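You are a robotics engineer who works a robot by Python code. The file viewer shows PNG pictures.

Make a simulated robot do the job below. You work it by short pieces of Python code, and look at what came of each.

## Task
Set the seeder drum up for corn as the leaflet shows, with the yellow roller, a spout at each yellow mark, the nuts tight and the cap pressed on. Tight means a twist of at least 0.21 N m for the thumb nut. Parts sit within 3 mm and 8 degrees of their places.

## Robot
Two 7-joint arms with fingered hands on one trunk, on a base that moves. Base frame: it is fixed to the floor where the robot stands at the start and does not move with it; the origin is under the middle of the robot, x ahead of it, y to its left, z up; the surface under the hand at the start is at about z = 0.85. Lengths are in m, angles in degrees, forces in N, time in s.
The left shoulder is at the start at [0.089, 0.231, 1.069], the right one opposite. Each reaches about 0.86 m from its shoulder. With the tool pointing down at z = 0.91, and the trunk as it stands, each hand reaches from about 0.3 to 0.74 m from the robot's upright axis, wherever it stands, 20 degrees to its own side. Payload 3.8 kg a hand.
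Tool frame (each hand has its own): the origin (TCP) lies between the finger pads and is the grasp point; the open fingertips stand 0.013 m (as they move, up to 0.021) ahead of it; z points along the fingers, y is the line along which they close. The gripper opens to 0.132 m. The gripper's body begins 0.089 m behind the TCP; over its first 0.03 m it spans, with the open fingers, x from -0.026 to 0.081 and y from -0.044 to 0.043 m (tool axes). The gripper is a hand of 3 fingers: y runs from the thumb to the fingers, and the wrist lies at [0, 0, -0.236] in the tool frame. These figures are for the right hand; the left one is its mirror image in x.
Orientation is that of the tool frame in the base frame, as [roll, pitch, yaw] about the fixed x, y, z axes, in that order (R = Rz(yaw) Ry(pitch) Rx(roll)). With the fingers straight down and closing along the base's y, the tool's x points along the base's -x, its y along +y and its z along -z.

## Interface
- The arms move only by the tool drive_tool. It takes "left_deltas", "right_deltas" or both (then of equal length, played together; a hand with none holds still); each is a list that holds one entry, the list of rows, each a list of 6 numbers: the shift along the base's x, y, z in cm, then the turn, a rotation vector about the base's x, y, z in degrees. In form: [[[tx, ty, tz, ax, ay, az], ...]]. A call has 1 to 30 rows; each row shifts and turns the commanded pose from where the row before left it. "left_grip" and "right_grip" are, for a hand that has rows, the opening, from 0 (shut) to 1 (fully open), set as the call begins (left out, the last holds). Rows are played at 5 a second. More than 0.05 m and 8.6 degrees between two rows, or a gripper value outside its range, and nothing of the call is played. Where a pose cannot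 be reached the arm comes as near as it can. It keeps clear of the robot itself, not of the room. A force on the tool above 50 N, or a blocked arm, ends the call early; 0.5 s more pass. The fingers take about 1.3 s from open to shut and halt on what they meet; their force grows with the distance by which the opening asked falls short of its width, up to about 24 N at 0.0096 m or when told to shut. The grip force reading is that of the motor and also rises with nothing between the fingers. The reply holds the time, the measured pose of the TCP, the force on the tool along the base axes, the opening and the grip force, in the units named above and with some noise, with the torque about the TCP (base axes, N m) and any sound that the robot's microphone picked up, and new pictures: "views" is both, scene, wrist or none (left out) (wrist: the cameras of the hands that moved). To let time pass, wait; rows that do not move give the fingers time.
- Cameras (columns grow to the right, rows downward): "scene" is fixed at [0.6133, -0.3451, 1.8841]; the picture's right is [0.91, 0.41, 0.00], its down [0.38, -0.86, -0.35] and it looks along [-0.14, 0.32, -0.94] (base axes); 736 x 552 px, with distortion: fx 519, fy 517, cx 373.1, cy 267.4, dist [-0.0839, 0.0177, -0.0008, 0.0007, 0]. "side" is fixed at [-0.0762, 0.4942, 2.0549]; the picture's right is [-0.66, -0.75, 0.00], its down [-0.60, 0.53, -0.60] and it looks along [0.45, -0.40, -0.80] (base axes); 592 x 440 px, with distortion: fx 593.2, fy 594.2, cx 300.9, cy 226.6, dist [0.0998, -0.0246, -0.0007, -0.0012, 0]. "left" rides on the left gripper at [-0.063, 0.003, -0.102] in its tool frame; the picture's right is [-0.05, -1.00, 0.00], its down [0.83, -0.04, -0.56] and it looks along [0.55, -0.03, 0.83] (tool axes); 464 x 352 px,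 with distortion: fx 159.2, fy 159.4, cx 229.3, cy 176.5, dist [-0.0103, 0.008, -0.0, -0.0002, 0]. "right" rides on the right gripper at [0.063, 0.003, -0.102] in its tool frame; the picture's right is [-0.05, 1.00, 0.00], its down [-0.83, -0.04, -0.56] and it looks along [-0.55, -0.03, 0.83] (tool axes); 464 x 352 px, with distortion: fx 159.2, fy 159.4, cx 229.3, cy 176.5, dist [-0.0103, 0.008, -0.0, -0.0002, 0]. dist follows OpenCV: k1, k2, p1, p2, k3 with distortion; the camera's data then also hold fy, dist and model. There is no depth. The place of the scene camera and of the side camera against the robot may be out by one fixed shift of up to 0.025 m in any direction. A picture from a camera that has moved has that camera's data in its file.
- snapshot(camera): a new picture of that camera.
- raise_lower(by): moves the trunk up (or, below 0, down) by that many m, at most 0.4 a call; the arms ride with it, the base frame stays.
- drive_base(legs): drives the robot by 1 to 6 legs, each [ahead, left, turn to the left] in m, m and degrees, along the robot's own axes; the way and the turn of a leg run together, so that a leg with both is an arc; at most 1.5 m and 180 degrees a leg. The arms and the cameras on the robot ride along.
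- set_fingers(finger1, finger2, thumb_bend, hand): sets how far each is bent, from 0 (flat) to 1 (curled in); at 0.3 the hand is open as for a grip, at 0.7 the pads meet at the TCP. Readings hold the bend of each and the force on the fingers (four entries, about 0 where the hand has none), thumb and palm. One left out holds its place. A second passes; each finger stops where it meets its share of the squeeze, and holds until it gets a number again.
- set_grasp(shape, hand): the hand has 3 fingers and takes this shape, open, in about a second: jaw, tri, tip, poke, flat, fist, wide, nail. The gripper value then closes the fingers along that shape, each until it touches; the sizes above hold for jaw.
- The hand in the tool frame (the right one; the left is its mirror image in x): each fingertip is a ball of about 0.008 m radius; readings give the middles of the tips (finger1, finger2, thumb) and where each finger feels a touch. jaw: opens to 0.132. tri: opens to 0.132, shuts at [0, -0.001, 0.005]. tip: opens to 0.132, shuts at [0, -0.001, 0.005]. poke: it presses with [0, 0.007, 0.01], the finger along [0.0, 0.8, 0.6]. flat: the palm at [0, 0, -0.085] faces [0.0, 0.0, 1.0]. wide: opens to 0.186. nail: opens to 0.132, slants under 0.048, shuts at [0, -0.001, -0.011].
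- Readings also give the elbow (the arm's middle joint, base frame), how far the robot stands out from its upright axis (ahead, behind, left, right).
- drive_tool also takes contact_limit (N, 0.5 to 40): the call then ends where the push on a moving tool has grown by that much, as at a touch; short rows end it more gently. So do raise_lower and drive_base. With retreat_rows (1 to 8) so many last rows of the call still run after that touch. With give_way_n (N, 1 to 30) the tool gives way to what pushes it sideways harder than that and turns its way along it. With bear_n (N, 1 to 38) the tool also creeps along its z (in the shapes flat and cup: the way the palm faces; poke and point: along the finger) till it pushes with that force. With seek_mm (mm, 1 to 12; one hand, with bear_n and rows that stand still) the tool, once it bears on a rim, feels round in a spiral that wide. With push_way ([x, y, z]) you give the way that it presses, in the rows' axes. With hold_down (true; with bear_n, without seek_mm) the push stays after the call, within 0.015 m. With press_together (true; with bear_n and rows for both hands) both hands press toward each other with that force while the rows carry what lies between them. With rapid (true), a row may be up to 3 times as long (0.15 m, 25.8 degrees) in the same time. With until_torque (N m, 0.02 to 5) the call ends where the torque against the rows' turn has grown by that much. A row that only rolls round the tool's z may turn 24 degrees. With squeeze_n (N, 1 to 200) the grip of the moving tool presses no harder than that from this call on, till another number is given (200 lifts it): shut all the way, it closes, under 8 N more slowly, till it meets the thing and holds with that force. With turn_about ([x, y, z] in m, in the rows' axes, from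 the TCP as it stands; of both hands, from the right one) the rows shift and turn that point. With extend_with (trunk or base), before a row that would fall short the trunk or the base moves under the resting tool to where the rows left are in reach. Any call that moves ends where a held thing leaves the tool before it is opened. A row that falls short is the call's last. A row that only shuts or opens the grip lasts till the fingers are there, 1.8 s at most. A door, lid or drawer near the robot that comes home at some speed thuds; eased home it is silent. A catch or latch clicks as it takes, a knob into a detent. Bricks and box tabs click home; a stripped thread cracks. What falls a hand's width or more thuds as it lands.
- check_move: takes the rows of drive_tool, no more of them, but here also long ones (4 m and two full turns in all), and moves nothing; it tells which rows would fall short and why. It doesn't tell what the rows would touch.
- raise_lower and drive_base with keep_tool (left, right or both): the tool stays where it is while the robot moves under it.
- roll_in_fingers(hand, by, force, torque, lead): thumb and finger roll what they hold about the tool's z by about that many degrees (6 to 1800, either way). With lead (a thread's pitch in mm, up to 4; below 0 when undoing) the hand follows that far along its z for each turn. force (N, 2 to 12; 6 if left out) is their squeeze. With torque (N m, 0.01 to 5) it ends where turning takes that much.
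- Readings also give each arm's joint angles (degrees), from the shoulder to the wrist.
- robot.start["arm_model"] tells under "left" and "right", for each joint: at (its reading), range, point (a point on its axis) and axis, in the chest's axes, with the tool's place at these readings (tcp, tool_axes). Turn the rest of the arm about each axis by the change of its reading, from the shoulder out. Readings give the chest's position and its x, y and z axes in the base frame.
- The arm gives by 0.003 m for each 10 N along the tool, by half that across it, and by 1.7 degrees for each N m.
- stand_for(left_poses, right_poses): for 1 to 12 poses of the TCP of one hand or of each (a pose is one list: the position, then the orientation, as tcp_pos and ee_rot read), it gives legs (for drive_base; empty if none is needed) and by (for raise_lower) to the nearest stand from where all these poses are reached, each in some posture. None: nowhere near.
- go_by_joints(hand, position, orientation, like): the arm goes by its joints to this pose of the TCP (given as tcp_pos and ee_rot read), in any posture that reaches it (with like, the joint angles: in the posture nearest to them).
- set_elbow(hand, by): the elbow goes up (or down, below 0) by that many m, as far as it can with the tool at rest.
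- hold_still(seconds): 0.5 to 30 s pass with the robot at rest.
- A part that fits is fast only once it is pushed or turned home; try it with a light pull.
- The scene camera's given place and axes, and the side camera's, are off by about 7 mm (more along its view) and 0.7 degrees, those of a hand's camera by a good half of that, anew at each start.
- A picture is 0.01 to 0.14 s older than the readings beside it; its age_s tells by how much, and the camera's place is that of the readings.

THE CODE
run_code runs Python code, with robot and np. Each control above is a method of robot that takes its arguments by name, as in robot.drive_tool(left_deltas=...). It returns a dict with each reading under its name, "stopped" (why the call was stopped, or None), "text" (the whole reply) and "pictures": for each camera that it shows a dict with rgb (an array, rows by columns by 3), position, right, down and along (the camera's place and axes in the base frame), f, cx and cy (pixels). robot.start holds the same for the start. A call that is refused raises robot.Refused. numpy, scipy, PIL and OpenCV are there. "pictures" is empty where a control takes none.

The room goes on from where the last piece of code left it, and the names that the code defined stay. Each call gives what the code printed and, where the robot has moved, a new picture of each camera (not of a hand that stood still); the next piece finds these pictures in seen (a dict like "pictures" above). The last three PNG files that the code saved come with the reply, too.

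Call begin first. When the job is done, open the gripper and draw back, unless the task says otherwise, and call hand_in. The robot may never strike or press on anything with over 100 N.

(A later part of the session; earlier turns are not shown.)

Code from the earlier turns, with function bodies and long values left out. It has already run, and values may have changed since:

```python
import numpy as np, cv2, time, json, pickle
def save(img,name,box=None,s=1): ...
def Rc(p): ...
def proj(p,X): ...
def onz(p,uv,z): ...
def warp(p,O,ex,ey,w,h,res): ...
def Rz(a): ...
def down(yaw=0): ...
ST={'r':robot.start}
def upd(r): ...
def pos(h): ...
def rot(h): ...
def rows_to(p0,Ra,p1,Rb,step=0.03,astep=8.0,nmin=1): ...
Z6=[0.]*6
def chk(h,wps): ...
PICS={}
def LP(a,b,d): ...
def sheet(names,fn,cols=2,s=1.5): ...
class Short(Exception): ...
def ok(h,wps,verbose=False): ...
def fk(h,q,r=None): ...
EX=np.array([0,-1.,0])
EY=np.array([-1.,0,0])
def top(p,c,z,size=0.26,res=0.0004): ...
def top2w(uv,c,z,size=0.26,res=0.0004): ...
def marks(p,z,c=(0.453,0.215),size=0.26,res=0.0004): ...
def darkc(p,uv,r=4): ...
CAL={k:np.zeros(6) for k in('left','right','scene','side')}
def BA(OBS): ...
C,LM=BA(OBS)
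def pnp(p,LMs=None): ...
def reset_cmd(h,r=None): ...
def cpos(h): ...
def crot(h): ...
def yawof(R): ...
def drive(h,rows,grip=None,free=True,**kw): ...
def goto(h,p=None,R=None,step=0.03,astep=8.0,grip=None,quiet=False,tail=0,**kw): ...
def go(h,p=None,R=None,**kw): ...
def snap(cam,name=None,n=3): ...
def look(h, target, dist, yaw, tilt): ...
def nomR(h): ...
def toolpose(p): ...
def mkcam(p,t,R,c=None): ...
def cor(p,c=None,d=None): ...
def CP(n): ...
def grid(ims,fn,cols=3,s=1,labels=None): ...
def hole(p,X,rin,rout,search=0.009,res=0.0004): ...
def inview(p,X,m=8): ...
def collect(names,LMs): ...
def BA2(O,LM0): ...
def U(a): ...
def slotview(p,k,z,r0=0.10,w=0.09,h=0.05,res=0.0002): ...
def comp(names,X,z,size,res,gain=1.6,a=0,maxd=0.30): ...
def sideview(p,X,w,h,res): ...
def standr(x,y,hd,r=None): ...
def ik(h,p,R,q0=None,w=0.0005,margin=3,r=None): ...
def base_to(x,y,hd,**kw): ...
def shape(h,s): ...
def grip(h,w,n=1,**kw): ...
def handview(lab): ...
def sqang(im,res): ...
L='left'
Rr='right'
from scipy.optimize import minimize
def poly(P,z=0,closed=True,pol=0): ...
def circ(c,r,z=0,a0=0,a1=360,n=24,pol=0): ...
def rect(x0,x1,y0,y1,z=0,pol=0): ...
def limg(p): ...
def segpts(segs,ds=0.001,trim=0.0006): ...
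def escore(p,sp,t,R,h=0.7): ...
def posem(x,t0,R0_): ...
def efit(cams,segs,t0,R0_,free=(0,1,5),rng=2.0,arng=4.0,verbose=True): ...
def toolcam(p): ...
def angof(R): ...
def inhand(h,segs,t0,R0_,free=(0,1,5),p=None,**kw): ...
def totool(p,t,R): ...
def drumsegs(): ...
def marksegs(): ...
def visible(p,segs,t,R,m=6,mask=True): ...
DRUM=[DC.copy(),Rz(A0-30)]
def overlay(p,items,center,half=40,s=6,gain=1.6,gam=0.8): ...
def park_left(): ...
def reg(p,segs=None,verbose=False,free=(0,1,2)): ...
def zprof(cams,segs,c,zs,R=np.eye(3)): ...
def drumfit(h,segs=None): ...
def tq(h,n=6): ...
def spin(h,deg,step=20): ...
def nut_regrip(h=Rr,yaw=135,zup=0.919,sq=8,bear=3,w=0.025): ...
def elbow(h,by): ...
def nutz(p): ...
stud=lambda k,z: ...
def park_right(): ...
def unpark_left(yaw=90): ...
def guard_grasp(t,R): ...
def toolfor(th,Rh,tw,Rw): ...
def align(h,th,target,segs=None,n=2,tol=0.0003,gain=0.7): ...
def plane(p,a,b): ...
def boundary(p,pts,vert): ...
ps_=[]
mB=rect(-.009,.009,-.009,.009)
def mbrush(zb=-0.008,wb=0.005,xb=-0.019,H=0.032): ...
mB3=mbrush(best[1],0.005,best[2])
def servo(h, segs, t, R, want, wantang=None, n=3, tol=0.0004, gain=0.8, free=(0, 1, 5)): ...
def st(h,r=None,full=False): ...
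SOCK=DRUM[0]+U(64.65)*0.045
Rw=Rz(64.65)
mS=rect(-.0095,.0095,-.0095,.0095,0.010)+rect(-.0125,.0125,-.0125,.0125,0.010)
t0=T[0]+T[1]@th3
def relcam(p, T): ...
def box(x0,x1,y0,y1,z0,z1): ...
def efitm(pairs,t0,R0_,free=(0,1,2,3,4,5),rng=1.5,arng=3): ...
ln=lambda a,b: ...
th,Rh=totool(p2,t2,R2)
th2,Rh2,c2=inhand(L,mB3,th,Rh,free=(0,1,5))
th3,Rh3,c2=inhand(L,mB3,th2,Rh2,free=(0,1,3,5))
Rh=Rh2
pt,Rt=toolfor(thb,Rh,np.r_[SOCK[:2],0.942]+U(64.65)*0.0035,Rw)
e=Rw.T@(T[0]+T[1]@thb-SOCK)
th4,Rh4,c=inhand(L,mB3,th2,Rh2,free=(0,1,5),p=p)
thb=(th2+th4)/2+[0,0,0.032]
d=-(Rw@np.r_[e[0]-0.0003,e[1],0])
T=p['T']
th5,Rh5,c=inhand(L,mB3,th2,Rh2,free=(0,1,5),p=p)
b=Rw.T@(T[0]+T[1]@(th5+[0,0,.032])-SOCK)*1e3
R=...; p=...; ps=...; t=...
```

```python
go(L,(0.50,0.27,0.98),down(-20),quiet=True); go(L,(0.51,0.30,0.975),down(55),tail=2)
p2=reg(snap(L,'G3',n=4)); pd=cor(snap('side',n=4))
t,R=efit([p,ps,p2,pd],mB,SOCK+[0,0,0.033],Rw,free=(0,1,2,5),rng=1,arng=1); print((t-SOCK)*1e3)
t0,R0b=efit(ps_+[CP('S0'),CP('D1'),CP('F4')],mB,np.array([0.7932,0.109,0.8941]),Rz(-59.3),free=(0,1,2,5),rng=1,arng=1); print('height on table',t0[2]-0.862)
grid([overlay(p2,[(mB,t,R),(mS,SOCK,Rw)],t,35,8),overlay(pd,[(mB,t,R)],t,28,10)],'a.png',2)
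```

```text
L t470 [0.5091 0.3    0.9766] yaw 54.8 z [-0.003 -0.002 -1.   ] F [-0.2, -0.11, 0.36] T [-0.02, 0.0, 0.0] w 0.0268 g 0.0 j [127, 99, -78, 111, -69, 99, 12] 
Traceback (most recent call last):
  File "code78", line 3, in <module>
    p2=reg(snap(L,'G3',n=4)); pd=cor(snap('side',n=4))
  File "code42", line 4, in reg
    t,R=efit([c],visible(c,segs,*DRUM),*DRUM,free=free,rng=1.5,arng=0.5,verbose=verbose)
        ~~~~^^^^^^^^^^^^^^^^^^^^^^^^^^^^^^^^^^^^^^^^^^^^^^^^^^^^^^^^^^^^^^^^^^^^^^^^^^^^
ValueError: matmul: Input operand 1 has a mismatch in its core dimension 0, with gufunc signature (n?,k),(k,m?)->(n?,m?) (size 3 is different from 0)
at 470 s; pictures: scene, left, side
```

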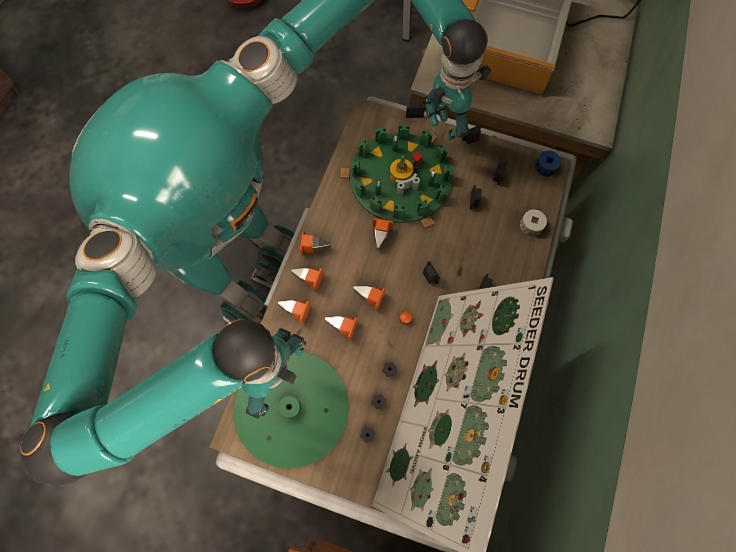

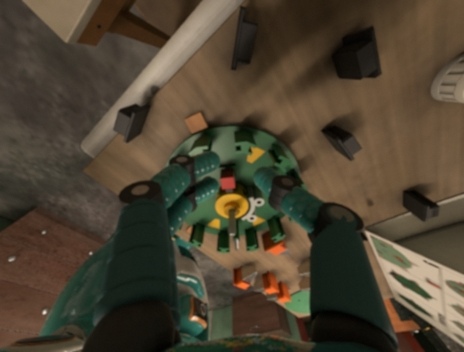

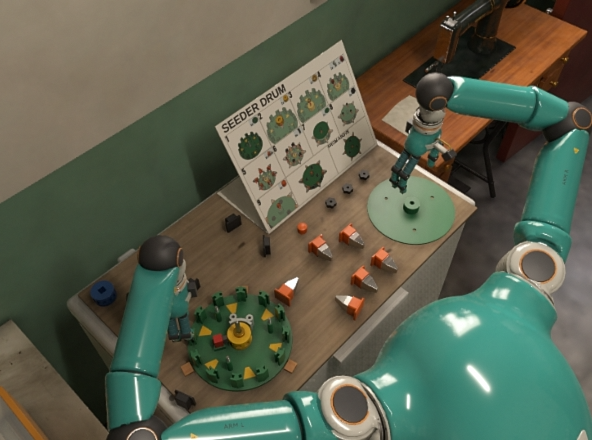

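```python
grip(L,0.12); go(L,(0.47,0.24,0.985),down(55),tail=2)
p2=reg(snap(L,'G3',n=4)); pd=cor(snap('side',n=4)); ps=cor(snap('scene',n=4))
t,R=efit([p,ps,p2,pd],mB,SOCK+[0,0,0.033],Rw,free=(0,1,2,5),rng=1,arng=1); print((t-SOCK)*1e3)
t0,R0b=efit(ps_+[CP('S0'),CP('D1'),CP('F4')],mB,np.array([0.7932,0.109,0.8941]),Rz(-59.3),free=(0,1,2,5),rng=1,arng=1); print('height on table',t0[2]-0.862)
grid([overlay(p2,[(mB,t,R),(mS,SOCK,Rw)],t,35,8),overlay(pd,[(mB,t,R)],t,28,10)],'a.png',2)
```

```text
L t472 [0.4716 0.2426 0.9854] yaw 54.8 z [ 0.001  0.001 -1.   ] F [-0.4, 0.06, -0.49] T [0.04, 0.0, 0.0] w 0.1194 g 0.1 j [129, 96, -75, 120, -65, 99, 26] 
fit d [ 0.61  0.35 -0.79  0.    0.    0.55] score 1.02 t [0.4724 0.2551 0.9022] ang 65.2
[-0.0561  0.7028 32.2148]
fit d [ 0.03 -0.06 -0.11  0.    0.    0.57] score 0.80 t [0.7932 0.1089 0.894 ] ang -58.7
height on table 0.031994550996572
at 472 s; pictures: scene, left, side, a.png
```

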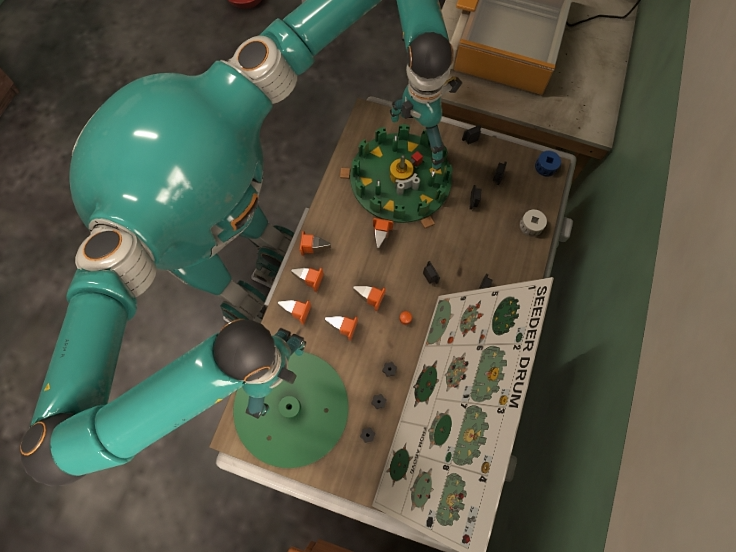

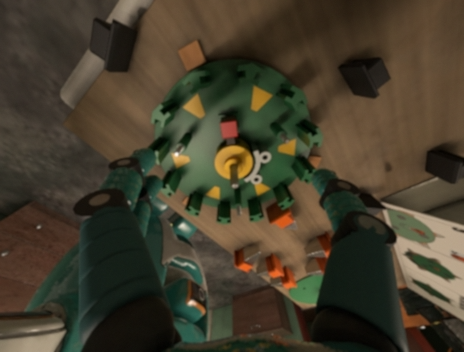

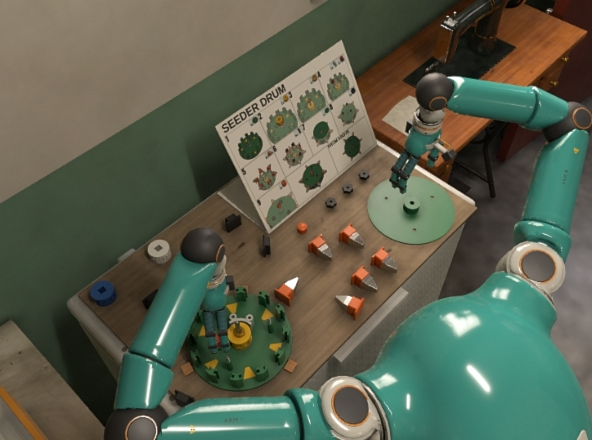

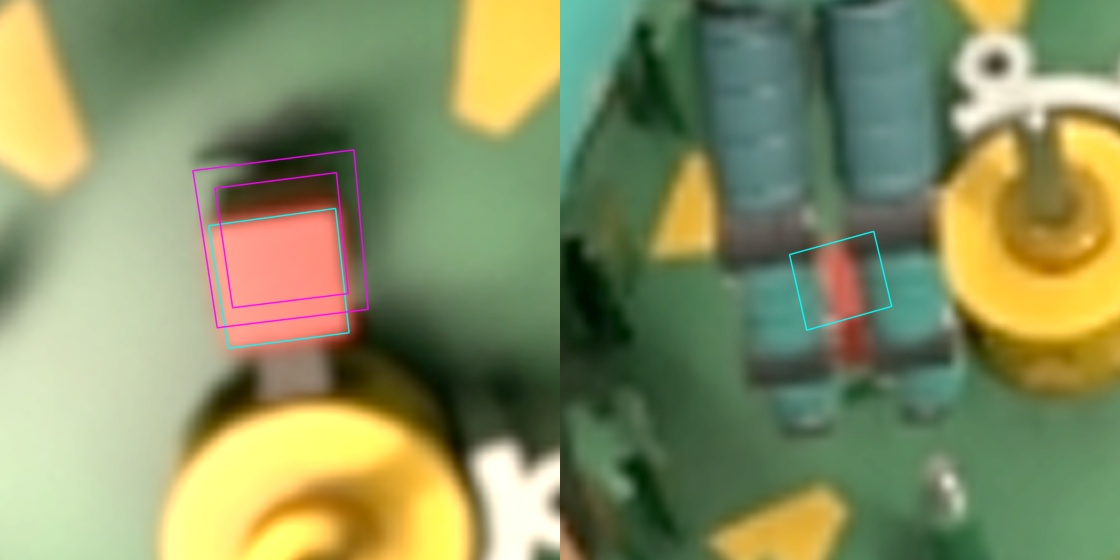

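```python
pickle.dump(({k:{a:b for a,b in v.items() if a!='log'} for k,v in PICS.items()},CAL,LM,DRUM),open('state.pkl','wb'))
S0=CP('S0')
SPpx={'s1':((375,219.5),(392.5,222)),'s2':((303,232),(301.5,254)),'s3':((322,268),(316,290)),'s4':((310.5,301),(304,323)),'s5':((385.5,288),(377,309)),'s6':((357.5,317),(350,339))}
for k,(a,b) in SPpx.items():
    A,B=onz(S0,a,0.90),onz(S0,b,0.90); print(k,(A+B)/2,np.linalg.norm(A-B))
X=np.array([0.515,-0.068,0.89])
ns=['H2','H0','R0','R5','H1','C0']
grid([overlay(CP(n),[],X,60,3.8,1.3) for n in ns],'a.png',3,1,ns)
p=CP('H2'); 
ims=[np.clip(warp(CP(n),np.r_[X[:2],z],EX,EY,450,450,0.0002)*1.3,0,255).astype(np.uint8) for z in (0.897,0.901) for n in ['H2','R0','R5']]
grid(ims,'b.png',3)
```

```text
s1 [0.4674 0.0828 0.9   ] 0.036605615048329175
s2 [ 0.3349 -0.0296  0.9   ] 0.0487179425456721
s3 [ 0.3998 -0.086   0.9   ] 0.04742883974841922
s4 [ 0.4081 -0.1565  0.9   ] 0.04565340829169379
s5 [ 0.5289 -0.0737  0.9   ] 0.046236489990446654
s6 [ 0.5039 -0.1493  0.9   ] 0.045601016337415694
at 472 s; pictures: a.png, b.png
```

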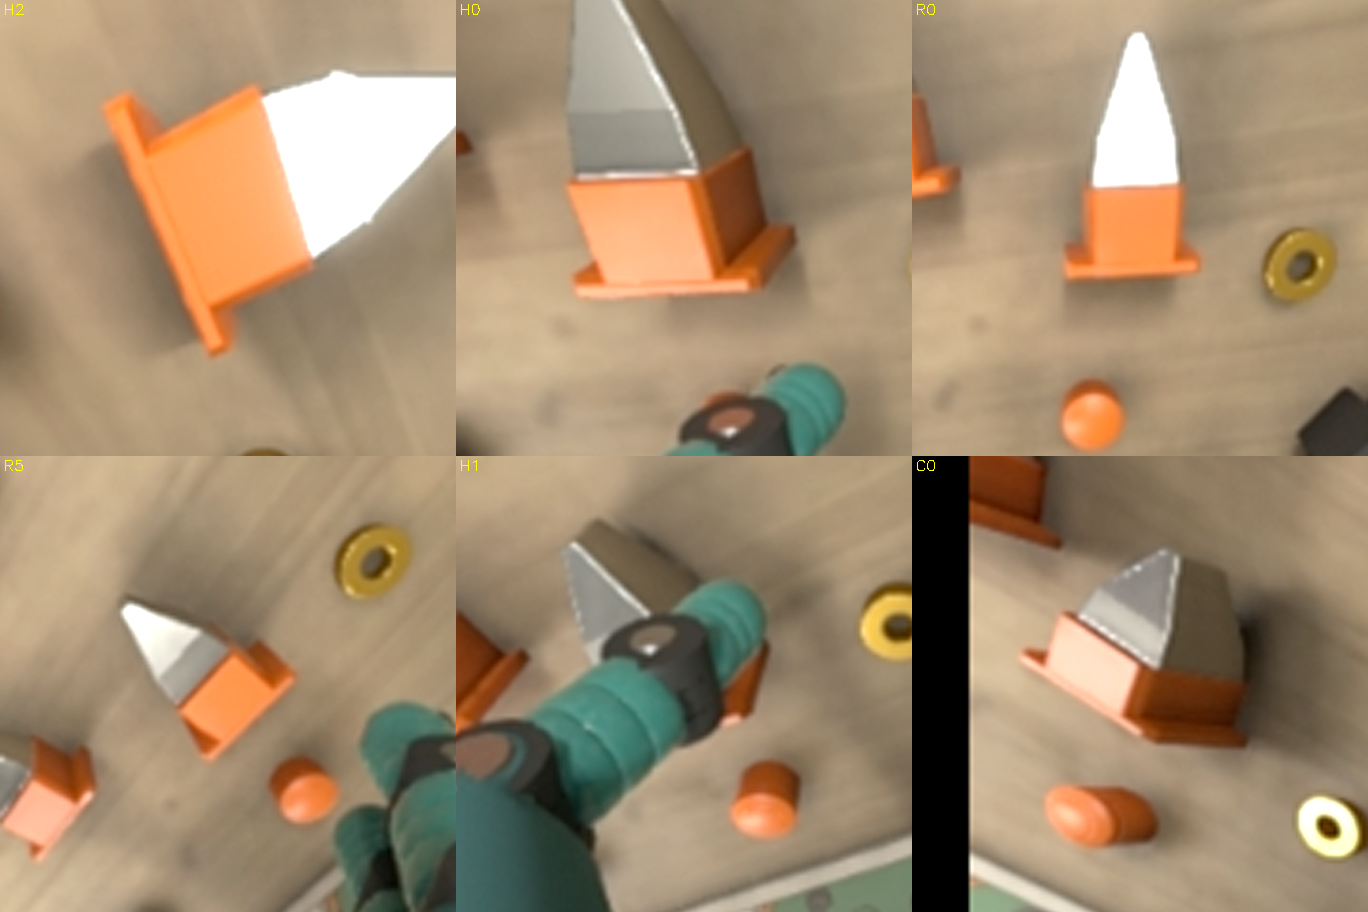

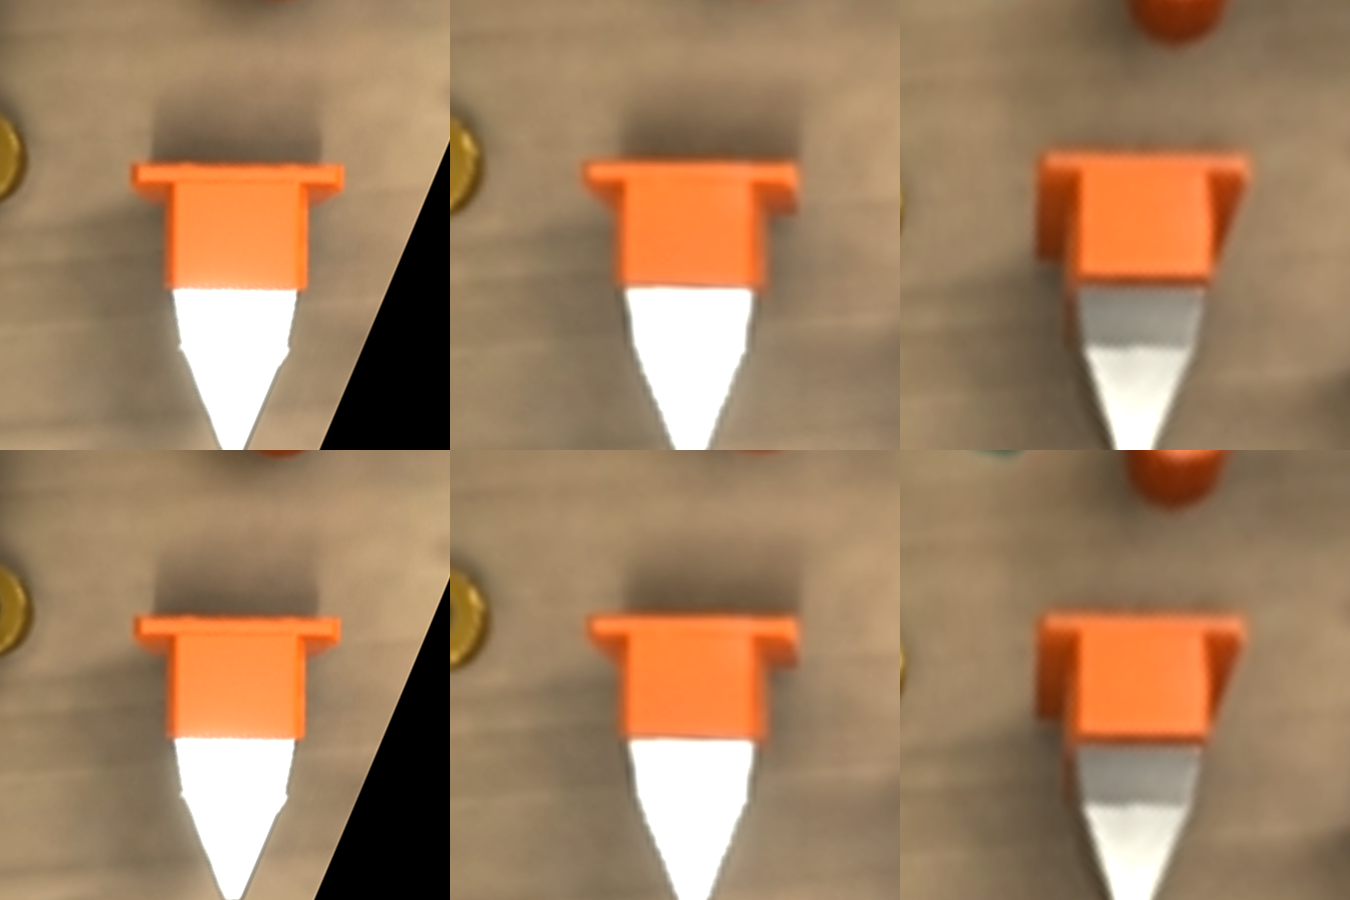

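```python
park_left()
base_to(-0.02,0.0,0)
grip(Rr,0.12)
go(Rr,(0.45,-0.15,1.0),down(0))
KN=[]
for X,yw in [((0.46,-0.11,0.96),-90),((0.40,-0.10,0.96),-170),((0.47,-0.11,0.96),-175),((0.45,0.04,0.965),-80),((0.37,-0.02,0.96),20),((0.42,-0.12,0.96),90)]:
    try: go(Rr,X,down(yw),tail=2)
    except Short: continue
    KN.append('K%d'%len(KN)); snap(Rr,KN[-1],n=3)
sheet(KN,'a.png')
```

```text
L t476 [0.5004 0.52   1.1217] yaw 59.1 z [ 0.368  0.403 -0.838] F [-0.1, -0.1, -0.2] T [-0.04, 0.0, 0.0] w 0.1194 g 0.1 j [132, 117, -65, 105, -99, 111, -14] 
[-0.0178, -0.0052, -0.3] [0.0291, -0.0028, 1.0481] None
L t478 [0.3959 0.5602 1.1211] yaw 64.5 z [ 0.326  0.435 -0.839] F [0.44, 0.1, 0.3] T [0.0, -0.02, 0.0] w 0.1194 g 0.0 j [132, 117, -65, 105, -99, 111, -14] 
R t478 [ 0.4104 -0.2625  1.0306] yaw 5.4 z [ 0.001  0.004 -1.   ] F [0.11, 0.02, -0.16] T [0.01, -0.04, 0.0] w 0.0885 g 0.0 j [133, 88, -71, 112, 118, -106, -37] 
R t481 [ 0.4502 -0.1502  0.9995] yaw 0.1 z [ 0.002 -0.005 -1.   ] F [0.0, -0.2, -1.2] T [-0.01, 0.04, 0.0] w 0.1204 g 0.1 j [134, 68, -74, 105, 114, -100, -21] 
R t483 [ 0.4599 -0.1097  0.9607] yaw -90.2 z [-0.002 -0.002 -1.   ] F [0.28, 0.43, -0.01] T [0.0, 0.0, 0.01] w 0.1204 g 0.0 j [138, 63, -87, 104, 114, -89, 70] 
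R t486 [ 0.4002 -0.1012  0.9613] yaw -169.7 z [ 0.004 -0.005 -1.   ] F [-0.45, 0.29, -0.07] T [-0.01, 0.02, 0.01] w 0.1204 g 0.0 j [148, 65, -95, 117, 119, -82, 158] 
R t487 [ 0.4686 -0.1117  0.9597] yaw -175.0 z [-0.003 -0.004 -1.   ] F [0.55, -0.38, 0.08] T [0.02, -0.01, -0.01] w 0.1204 g 0.0 j [146, 62, -98, 102, 118, -84, 151] 
R t490 [0.4487 0.0414 0.9666] yaw -80.1 z [-0.002 -0.    -1.   ] F [-0.11, 0.07, 0.21] T [-0.03, -0.01, 0.0] w 0.1204 g 0.0 j [140, 38, -83, 88, 114, -90, 70] 
R t494 [ 0.3694 -0.0193  0.961 ] yaw 20.0 z [-0.006  0.001 -1.   ] F [-0.17, 0.11, 0.17] T [0.01, 0.03, -0.03] w 0.1204 g 0.0 j [130, 48, -69, 113, 110, -95, -14] 
R t496 [ 0.4205 -0.1191  0.9602] yaw 90.3 z [ 0.    -0.007 -1.   ] F [-0.06, 0.25, -0.54] T [-0.04, 0.02, 0.0] w 0.1204 g 0.0 j [119, 62, -60, 113, 107, -103, -99]
at 496 s; pictures: scene, right, left, side, a.png
```

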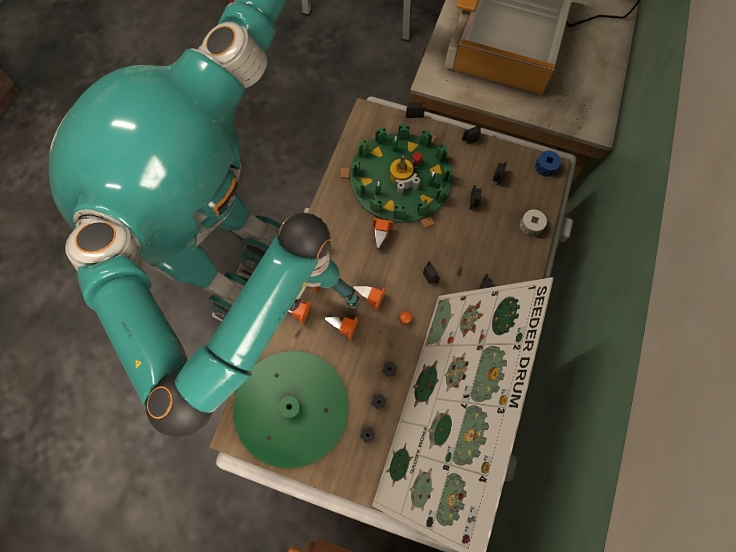

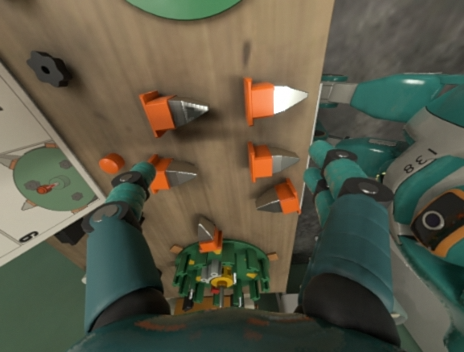

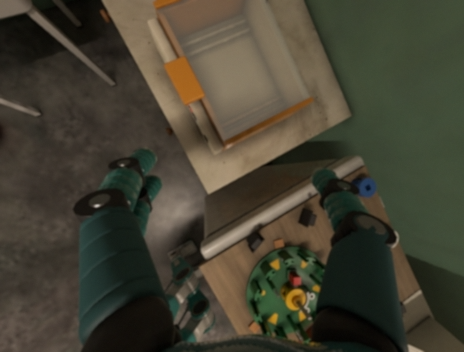

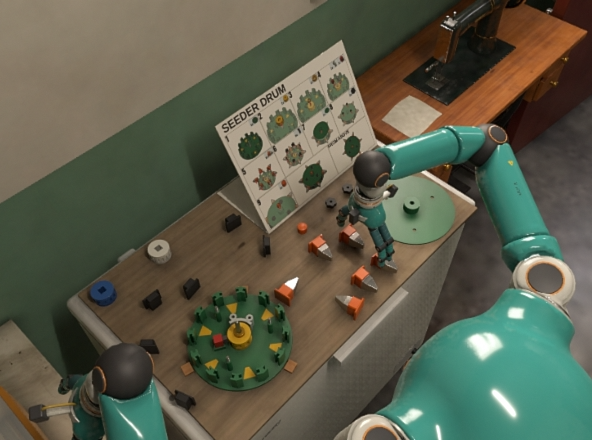

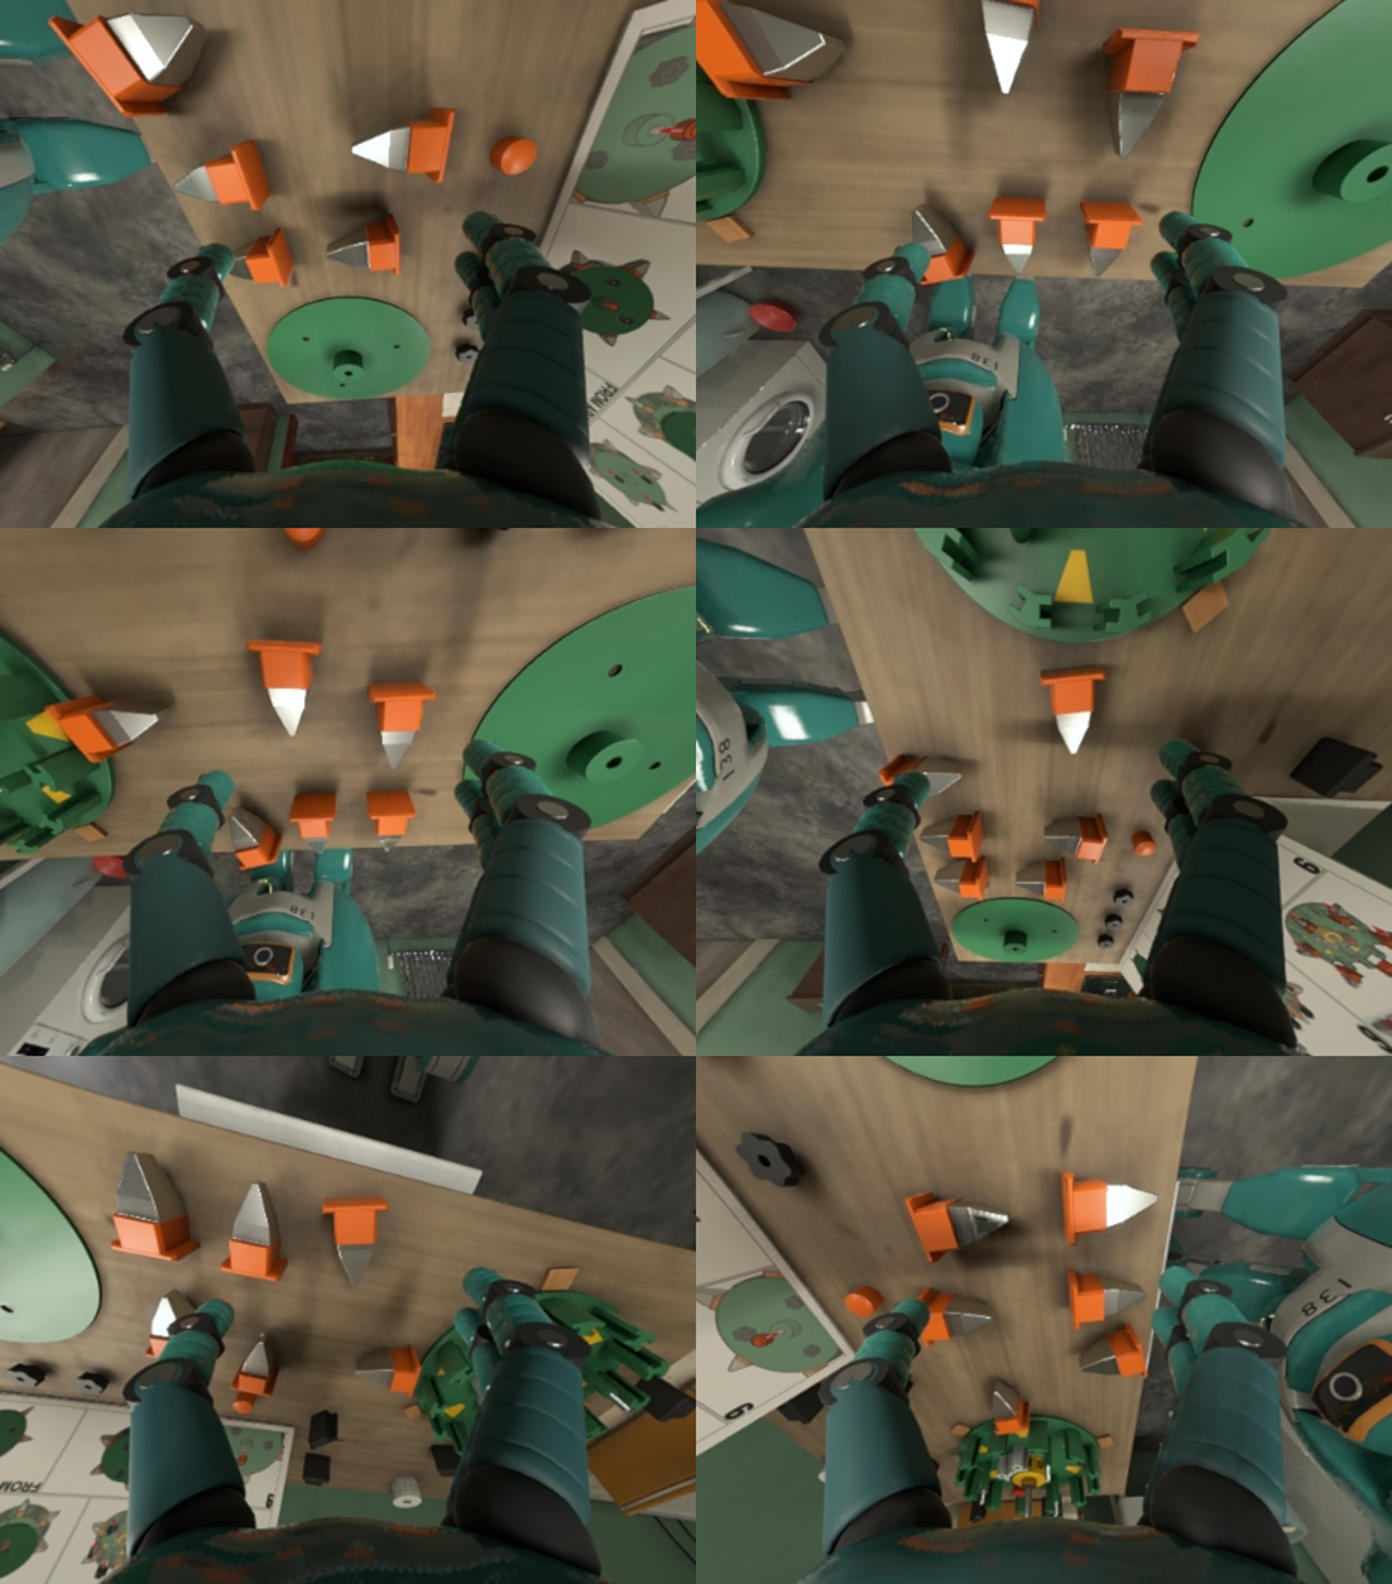

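```python
lib9 = r'''
from scipy.spatial import ConvexHull
def frus(x0,x1,w0,w1,z0,z1):
    # sections at x0,x1: half widths w, z ranges (lo,hi); mm
    V=np.array([(x0,-w0,z0[0]),(x0,w0,z0[0]),(x0,w0,z0[1]),(x0,-w0,z0[1]),(x1,-w1,z1[0]),(x1,w1,z1[0]),(x1,w1,z1[1]),(x1,-w1,z1[1])])*1e-3
    E=[(0,1),(1,2),(2,3),(3,0),(4,5),(5,6),(6,7),(7,4),(0,4),(1,5),(2,6),(3,7)]
    return dict(V=V,E=E,H=ConvexHull(V).equations)
def bx(x0,x1,w,lo,hi): return frus(x0,x1,w,w,(lo,hi),(lo,hi))
def hit(H,O,X,eps=0.0002):
    D=X-O; a=D@H[:,:3].T; b=-(H[:,:3]@O+H[:,3]+eps)
    with np.errstate(divide='ignore',invalid='ignore'): t=b/a
    tin=np.where(a<0,t,-np.inf).max(1); tout=np.where(a>0,t,np.inf).min(1)
    return (tin<tout)&(tin<1)&(tout>0)
def fingercaps(tips):
    # capsules (a,b,r) in the tool frame for jaw/tip shapes
    C=[]
    for t in np.asarray(tips):
        s=np.sign(t[1]); y=abs(t[1]); f=np.clip((0.04-y)/0.03,-1,1)
        j1=np.array([t[0],s*(y+0.010+0.007*f),-0.013+0.002*f]); j2=np.array([t[0],s*(y+0.024+0.010*f),-0.042]); j3=np.array([t[0],s*0.032,-0.09])
        C+=[(t,j1,0.0095),(j1,j2,0.011),(j2,j3,0.0125)]
    return C
def segdist(P0,P1,a,b):
    s=np.linspace(0,1,7)[:,None]; Q=a+s*(b-a); D=P1-P0
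    u=np.clip(((Q[None]-P0)*D[:,None]).sum(2)/(D*D).sum(1)[:,None],0,1)
    return np.linalg.norm(P0+u[...,None]*D[:,None]-Q[None],axis=2).min(1)
def unhidden(p,X,others=()):
    okk=np.array([inview(p,x,4) for x in X]) if len(X)<4 else None
    c=(X-p['position'])@Rc(p); uv=proj(p,X); Hh,W=p['rgb'].shape[:2]
    v=(c[:,2]>0.02)&(np.hypot(c[:,0],c[:,1])/np.maximum(c[:,2],1e-3)<1.8)&(uv[:,0]>4)&(uv[:,0]<W-5)&(uv[:,1]>4)&(uv[:,1]<Hh-5)
    if 'tips' in p and 'T' in p:
        T=p['T']; O=T[1].T@(p['position']-T[0]); Xt=(X-T[0])@T[1]; v&=uv[:,1]<295
        for a,b,r in fingercaps(p['tips']): v&=segdist(O,Xt,a,b)>r
    for sol,t,R in others:
        O=R.T@(p['position']-t); Xl=(X-t)@R
        for s in sol: v&=~hit(s['H'],O,Xl)
    return v
def vedges(p,sol,t,R,use=None,others=(),L=0.004):
    O=R.T@(p['position']-t); S=[]
    for k,s in enumerate(sol):
        if use is not None and k not in use: continue
        for i,j in s['E']:
            a,b=s['V'][i],s['V'][j]; n=max(1,int(round(np.linalg.norm(b-a)/L)))
            for m in range(n): S.append((a+(b-a)*m/n,a+(b-a)*(m+1)/n,0))
    M=np.array([(a+b)/2 for a,b,_ in S]); v=np.ones(len(M),bool)
    for s in sol: v&=~hit(s['H'],O,M)
    # drop edges that lie inside a flat joined face
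    d=np.array([(b-a)/np.linalg.norm(b-a) for a,b,_ in S])
    def inside(P): return np.any([(P@s['H'][:,:3].T+s['H'][:,3]).max(1)<0 for s in sol],0)
    n1=np.cross(d,[0.31,0.52,0.8]); n1/=np.linalg.norm(n1,axis=1,keepdims=True); n2=np.cross(d,n1)
    fr=np.mean([inside(M+0.0003*(np.cos(a)*n1+np.sin(a)*n2)) for a in np.arange(0.05,6.3,6.2832/24)],0)
    v&=np.abs(fr-0.5)>0.07
    v&=unhidden(p,M@R.T+t,others)
    return [s for s,k in zip(S,v) if k]
def sfit(cams,sol,t0,R0_,free=(0,1,5),rng=2.,arng=3.,use=None,others=(),verbose=True,nc=None):
    prs=[(p,vedges(p,sol,t0,R0_,use,others)) for p in cams]; sps=[(p,segpts(s,0.0013,0.0005)) for p,s in prs if len(s)>5]; free=list(free)
    def full(y): x=np.zeros(6); x[free]=y; return x
    def f(y): t,R=posem(full(y),t0,R0_); return -sum(escore(p,sp,t,R) for p,sp in sps)/len(sps)
    sc_=np.array([rng if i<3 else arng for i in free]); rs=np.random.RandomState(0)
    cand=sorted([np.zeros(len(free))]+[rs.uniform(-1,1,len(free))*sc_ for _ in range(nc or 30*len(free))],key=f)
    best=min([minimize(f,y0,method='Nelder-Mead',options=dict(initial_simplex=np.vstack([y0,y0+np.diag(np.minimum(sc_*0.25,1))]),xatol=0.03,fatol=2e-4,maxfev=600)) for y0 in cand[:2]],key=lambda s:s.fun)
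    x=full(best.x); t,R=posem(x,t0,R0_)
    if verbose: print('sfit',x.round(2),'score %.2f'%-best.fun,t,'up',R[:,2].round(3),'ang %.1f'%angof(R))
    sfit.score=-best.fun
    return t,R
def sov(p,sol,t,R,half=40,s=6,gain=1.4,c=(0.015,0,-0.015),extra=()):
    return overlay(p,[(vedges(p,sol,t,R),t,R)]+list(extra),t+R@np.array(c),half,s,gain)
'''
open('lib9.py','w').write(lib9); exec(lib9)
def spout(H=39,w=20.5,th=5,bw=13.8,bl=22.5,bt=0,bb=0):
    return [bx(-th/2,th/2,w,-H,0),bx(th/2,bl,bw,-H+bb,-bt),frus(bl,bl+12,12.3,10.8,(-H+2,-2),(-H+3,-3)),frus(bl+12,bl+36,10.8,1.2,(-H+3,-3),(-H+10,-10))]
sSP=spout()
SP={'s1':(0.4674,0.0828,-75),'s2':(0.3349,-0.0296,20),'s3':(0.3998,-0.086,190),'s4':(0.4081,-0.1565,190),'s5':(0.5289,-0.0737,180),'s6':(0.5039,-0.1493,182)}
VW={'s1':['K3','B1','E3','K2'],'s2':['K4','K0','K5','R2'],'s3':['K4','K0','K1','K5'],'s4':['K4','K5','K1','R2'],'s5':['K2','K0','H2','H0'],'s6':['K2','K5','K1','K0']}
SPP={}; ims=[]
for k,(x,y,a) in SP.items():
    cams=[CP(n) for n in VW[k]]
    t,R=sfit(cams,sSP,np.array([x,y,0.901]),Rz(a),rng=4,arng=6,use=(0,1),nc=300,verbose=False)
    t,R=sfit(cams,sSP,t,R,free=(0,1,2,5),rng=1,arng=1,use=(0,1)); SPP[k]=(t,R)
    ims+=[sov(c,sSP,t,R,42,4) for c in cams]
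grid(ims[:12],'a.png',4); grid(ims[12:],'b.png',4)
```

```text
sfit [ 0.    0.01 -0.05  0.    0.    0.01] score 0.93 [0.4649 0.0828 0.901 ] up [0. 0. 1.] ang -76.0
sfit [ 0.3   0.   -0.93  0.    0.   -0.28] score 0.86 [ 0.3304 -0.0242  0.9001] up [0. 0. 1.] ang 18.9
sfit [-0.06  0.08 -0.98  0.    0.    0.12] score 0.89 [ 0.3933 -0.0841  0.9   ] up [0. 0. 1.] ang -174.4
sfit [ 0.23  0.04 -1.09  0.    0.   -0.17] score 0.89 [ 0.3995 -0.156   0.8999] up [0. 0. 1.] ang -174.9
sfit [-0.33  0.51 -2.56  0.    0.    0.31] score 0.84 [ 0.5246 -0.0714  0.8984] up [0. 0. 1.] ang 180.0
sfit [-0.11  0.02 -0.95  0.    0.    0.12] score 0.84 [ 0.5    -0.1478  0.9   ] up [0. 0. 1.] ang -175.1
at 496 s; pictures: a.png, b.png
```

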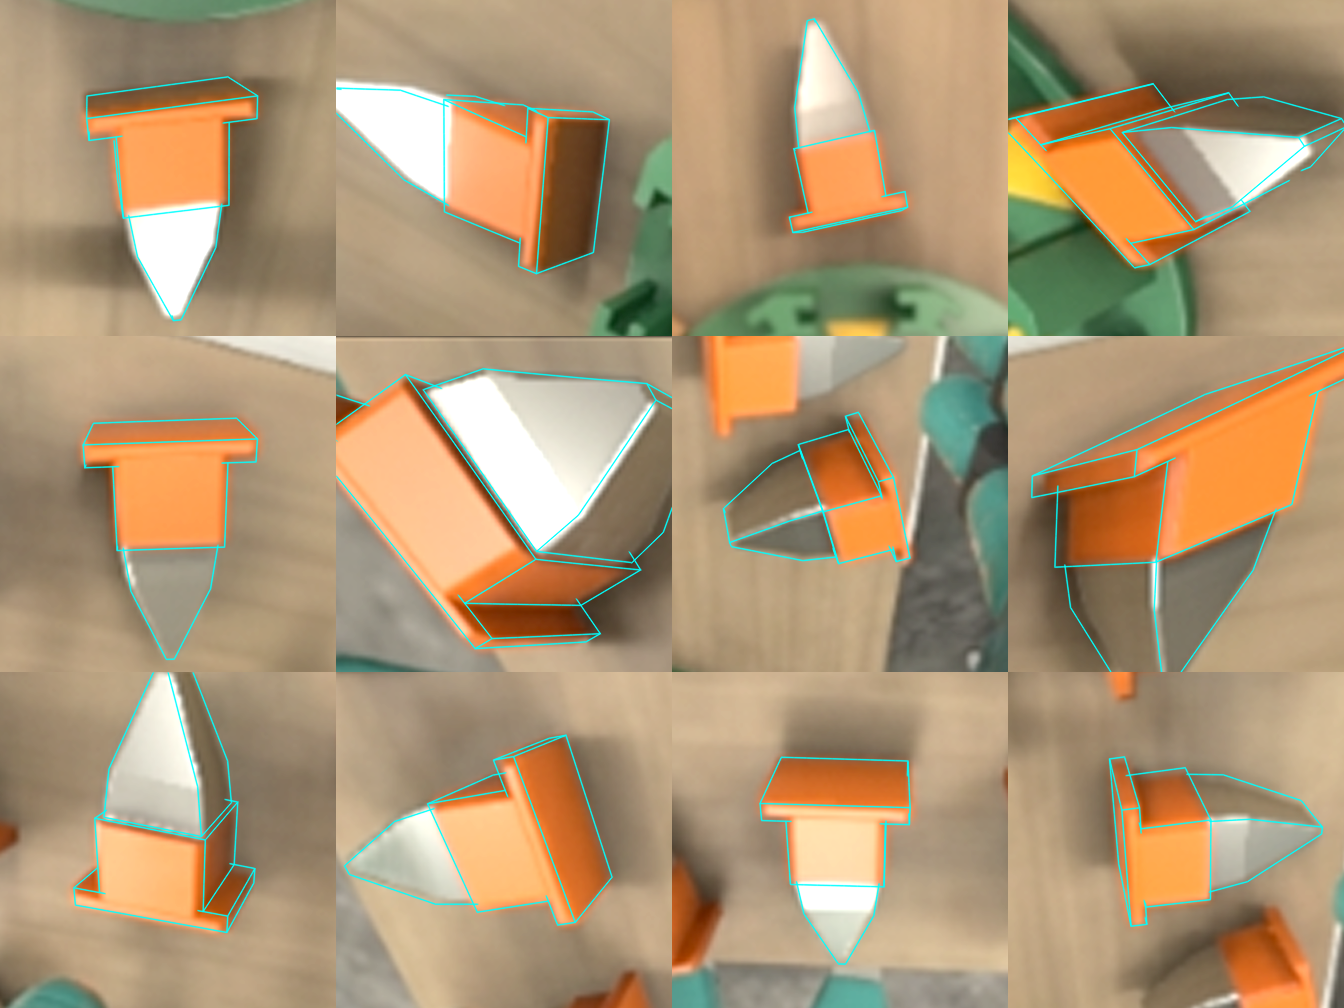

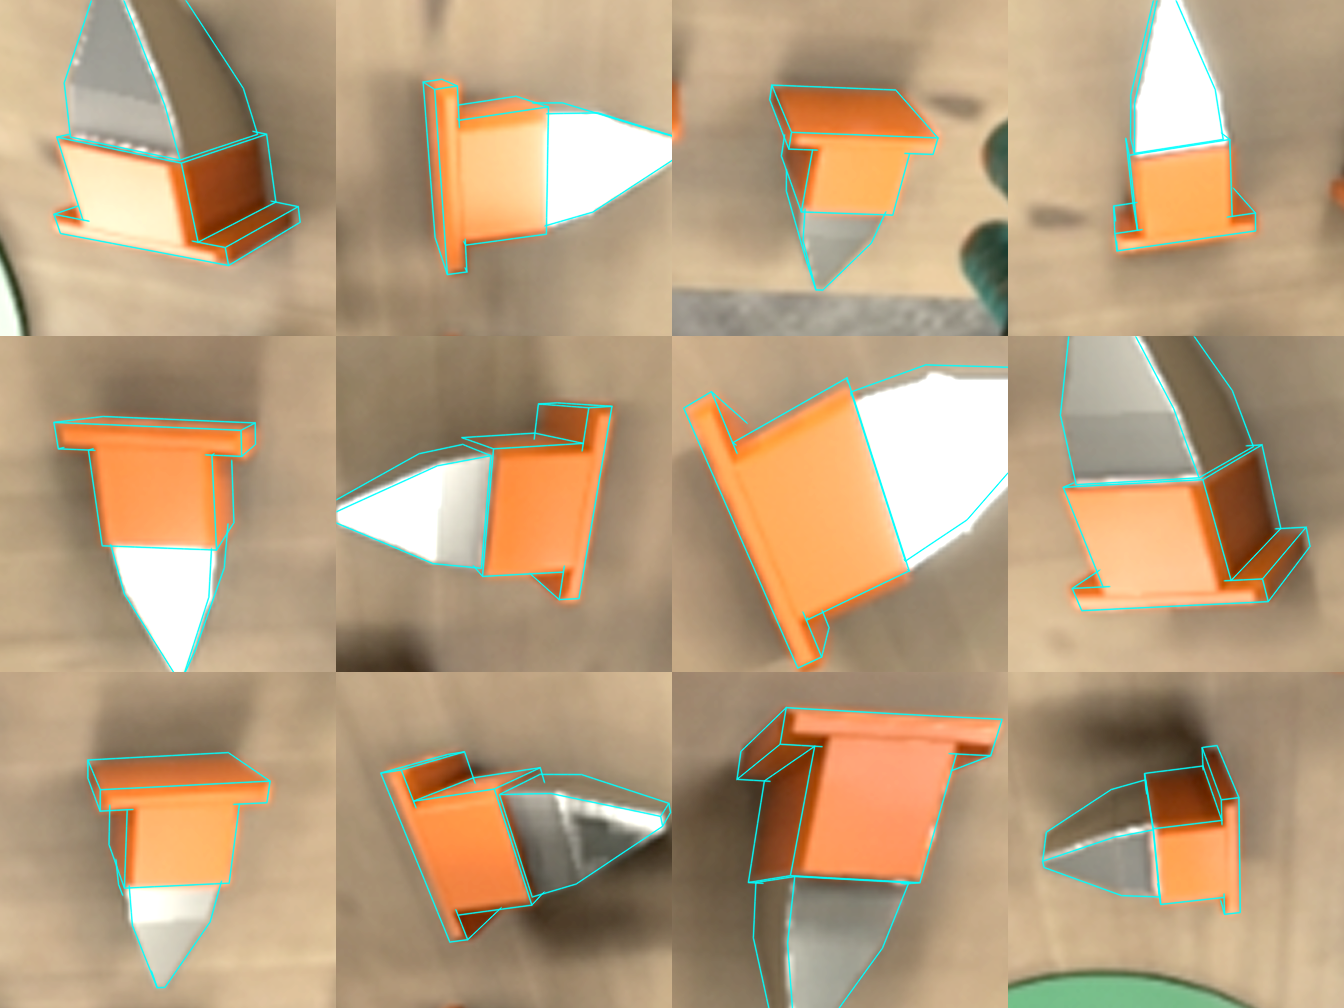

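```python
sSP=spout(38.5); ZS=0.9005
for k in SPP: SPP[k][0][2]=ZS
def clearance(t,R,w,obst):
    tips=[[0.012,w/2+0.008,0.005],[-0.012,w/2+0.008,0.005],[0,-w/2-0.009,0.004]]
    best={}
    for a,b,r in fingercaps(tips):
        Q=(a+np.linspace(0,1,8)[:,None]*(b-a))@R.T+t
        for nm,(sol,to,Ro) in obst.items():
            Ql=(Q-to)@Ro
            for s in sol:
                lo,hi=s['V'].min(0),s['V'].max(0); d=np.linalg.norm(np.maximum(np.maximum(lo-Ql,Ql-hi),0),axis=1); d2=(Ql@s['H'][:,:3].T+s['H'][:,3]).max(1)
                best[nm]=min(best.get(nm,9),np.maximum(d,d2).min()-r)
    return {k:round(float(v)*1e3,1) for k,v in best.items() if v<0.02}
def spgrasp(h,t,R,flip=False):
    yw=angof(R)+(0 if (h==Rr)!=flip else 180); Rt=down(yw)
    return t+R@np.array([0.028,0,-0.0085])+Rt[:,1]*0.0015,Rt
for k in SPP:
    for h in (Rr,L):
        g,Rt=spgrasp(h,*SPP[k]); print(k,h,round(yawof(Rt)),clearance(g,Rt,0.042,{j:(sSP,*SPP[j]) for j in SPP if j!=k}))
def pick_spout(h,k,flip=False,w=0.042,sq=10):
    t,R=SPP[k]; g,Rt=spgrasp(h,t,R,flip)
    grip(h,w)
    go(h,np.r_[g[:2],0.925],Rt,step=0.015,tail=2,quiet=True)
    p=cor(snap(h)); t,R=sfit([p],sSP,t,R,rng=1.5,arng=2)
    g2,Rt=spgrasp(h,t,R,flip); g2=g2+(cpos(h)-p['T'][0])*[.7,.7,0]
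    r=go(h,g2,Rt,step=0.006,contact_limit=3,tail=2)
    if r['stopped']: raise Short()
    p=cor(snap(h)); t,R=sfit([p],sSP,t,R,rng=1.5,arng=2); th0,Rh0=totool(p,t,R); print('before',th0*1e3)
    grip(h,0.031); grip(h,0,squeeze_n=3); drive(h,[Z6]*2); grip(h,0,squeeze_n=sq); drive(h,[Z6]*2); st(h,full=True)
    c=toolcam(snap(h)); th,Rh=sfit([c],sSP,th0,Rh0,rng=2,arng=6,nc=200); 
    th1,Rh1=sfit([c],sSP,th,Rh,free=(0,1,3,4,5),rng=0.7,arng=2)
    go(h,cpos(h)+[0,0,0.02],step=0.005,tail=3)
    c2=toolcam(snap(h)); th2,Rh2=sfit([c2],sSP,th1,Rh1,free=(0,1,3,4,5),rng=0.7,arng=2)
    grid([sov(p,sSP,t,R,50,4.5),sov(c,sSP,th1,Rh1,50,4.5),sov(c2,sSP,th2,Rh2,50,4.5)],'a.png',3)
    return th2,Rh2
go(Rr,(0.45,-0.05,0.97),down(0),quiet=True); go(Rr,(0.47,0.05,0.97),down(-76)); print(ST['r']['right_elbow'])
th,Rh=pick_spout(Rr,'s1')
```

```text
s1 right -76 {}
s1 left 104 {}
s2 right 19 {'s3': 7.4}
s2 left -161 {'s3': 3.0}
s3 right -174 {'s2': 6.0, 's4': 4.3}
s3 left 6 {'s2': -0.2, 's4': 6.9}
s4 right -175 {'s3': 7.1}
s4 left 5 {'s3': 4.3}
s5 right 180 {'s6': 4.4}
s5 left 0 {'s6': 4.4}
s6 right -175 {'s5': 17.6}
s6 left 5 {'s5': 13.5}
R t501 [0.4705 0.0502 0.9708] yaw -75.9 z [-0.003 -0.004 -1.   ] F [-0.1, -0.3, -0.2] T [0.01, -0.01, 0.01] w 0.1204 g 0.0 j [137, 35, -79, 81, 110, -94, 63] 
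[0.3756, -0.2298, 1.1757]
sfit [-0.6  -0.09  0.    0.    0.   -0.78] score 0.98 [0.4646 0.0833 0.9005] up [0. 0. 1.] ang -76.8
R t507 [0.4733 0.0576 0.891 ] yaw -76.6 z [-0. -0. -1.] F [-0.07, 0.07, -0.54] T [-0.02, 0.02, -0.02] w 0.0418 g 0.0 j [131, 33, -83, 84, 105, -87, 66] 
sfit [ 1.23  0.12  0.    0.    0.   -0.34] score 0.89 [0.465  0.0821 0.9005] up [0. 0. 1.] ang -77.1
before [26.6783 -1.8809 -8.6185]
R t510 [0.4734 0.0576 0.891 ] yaw -76.7 z [ 0.001  0.002 -1.   ] F [0.09, -0.06, 0.32] T [-0.01, 0.02, -0.01] w 0.0221 g 6.8 j [131, 33, -83, 84, 105, -87, 66] 
   el [0.3877, -0.2301, 1.1358] tips [[0.0117, 0.0186, 0.0048], [-0.0123, 0.0126, 0.0045], [0.0001, -0.0217, 0.004]] ff [2.8, 2.8, 0.0, 0.0, 5.7, 0.1] bend [0.64, 0.67, 0.62]
   >> right_touch: [[0.0113, 0.0123, 0.005], [-0.0088, 0.0084, 0.0054], [0.0006, -0.0138, 0.0042]]
sfit [-0.77  0.69  0.    0.    0.   -0.74] score 0.94 [ 0.0274 -0.0012 -0.0086] up [ 0. -0. -1.] ang -178.8
sfit [-0.95  0.47  0.   -1.2  -2.2  -0.79] score 1.03 [ 0.0284 -0.0007 -0.0086] up [ 0.038  0.022 -0.999] ang -178.1
R t512 [0.473  0.0571 0.9113] yaw -76.7 z [ 0.001  0.002 -1.   ] F [0.15, -0.1, -0.35] T [-0.01, 0.0, -0.02] w 0.0217 g 6.9 j [133, 33, -83, 83, 107, -88, 65] 
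sfit [-2.3  -1.6   0.    2.48  4.19  4.04] score 1.00 [ 0.0307 -0.0022 -0.0086] up [-0.035 -0.022 -0.999] ang 177.9
at 512 s; pictures: scene, right, side, a.png
```

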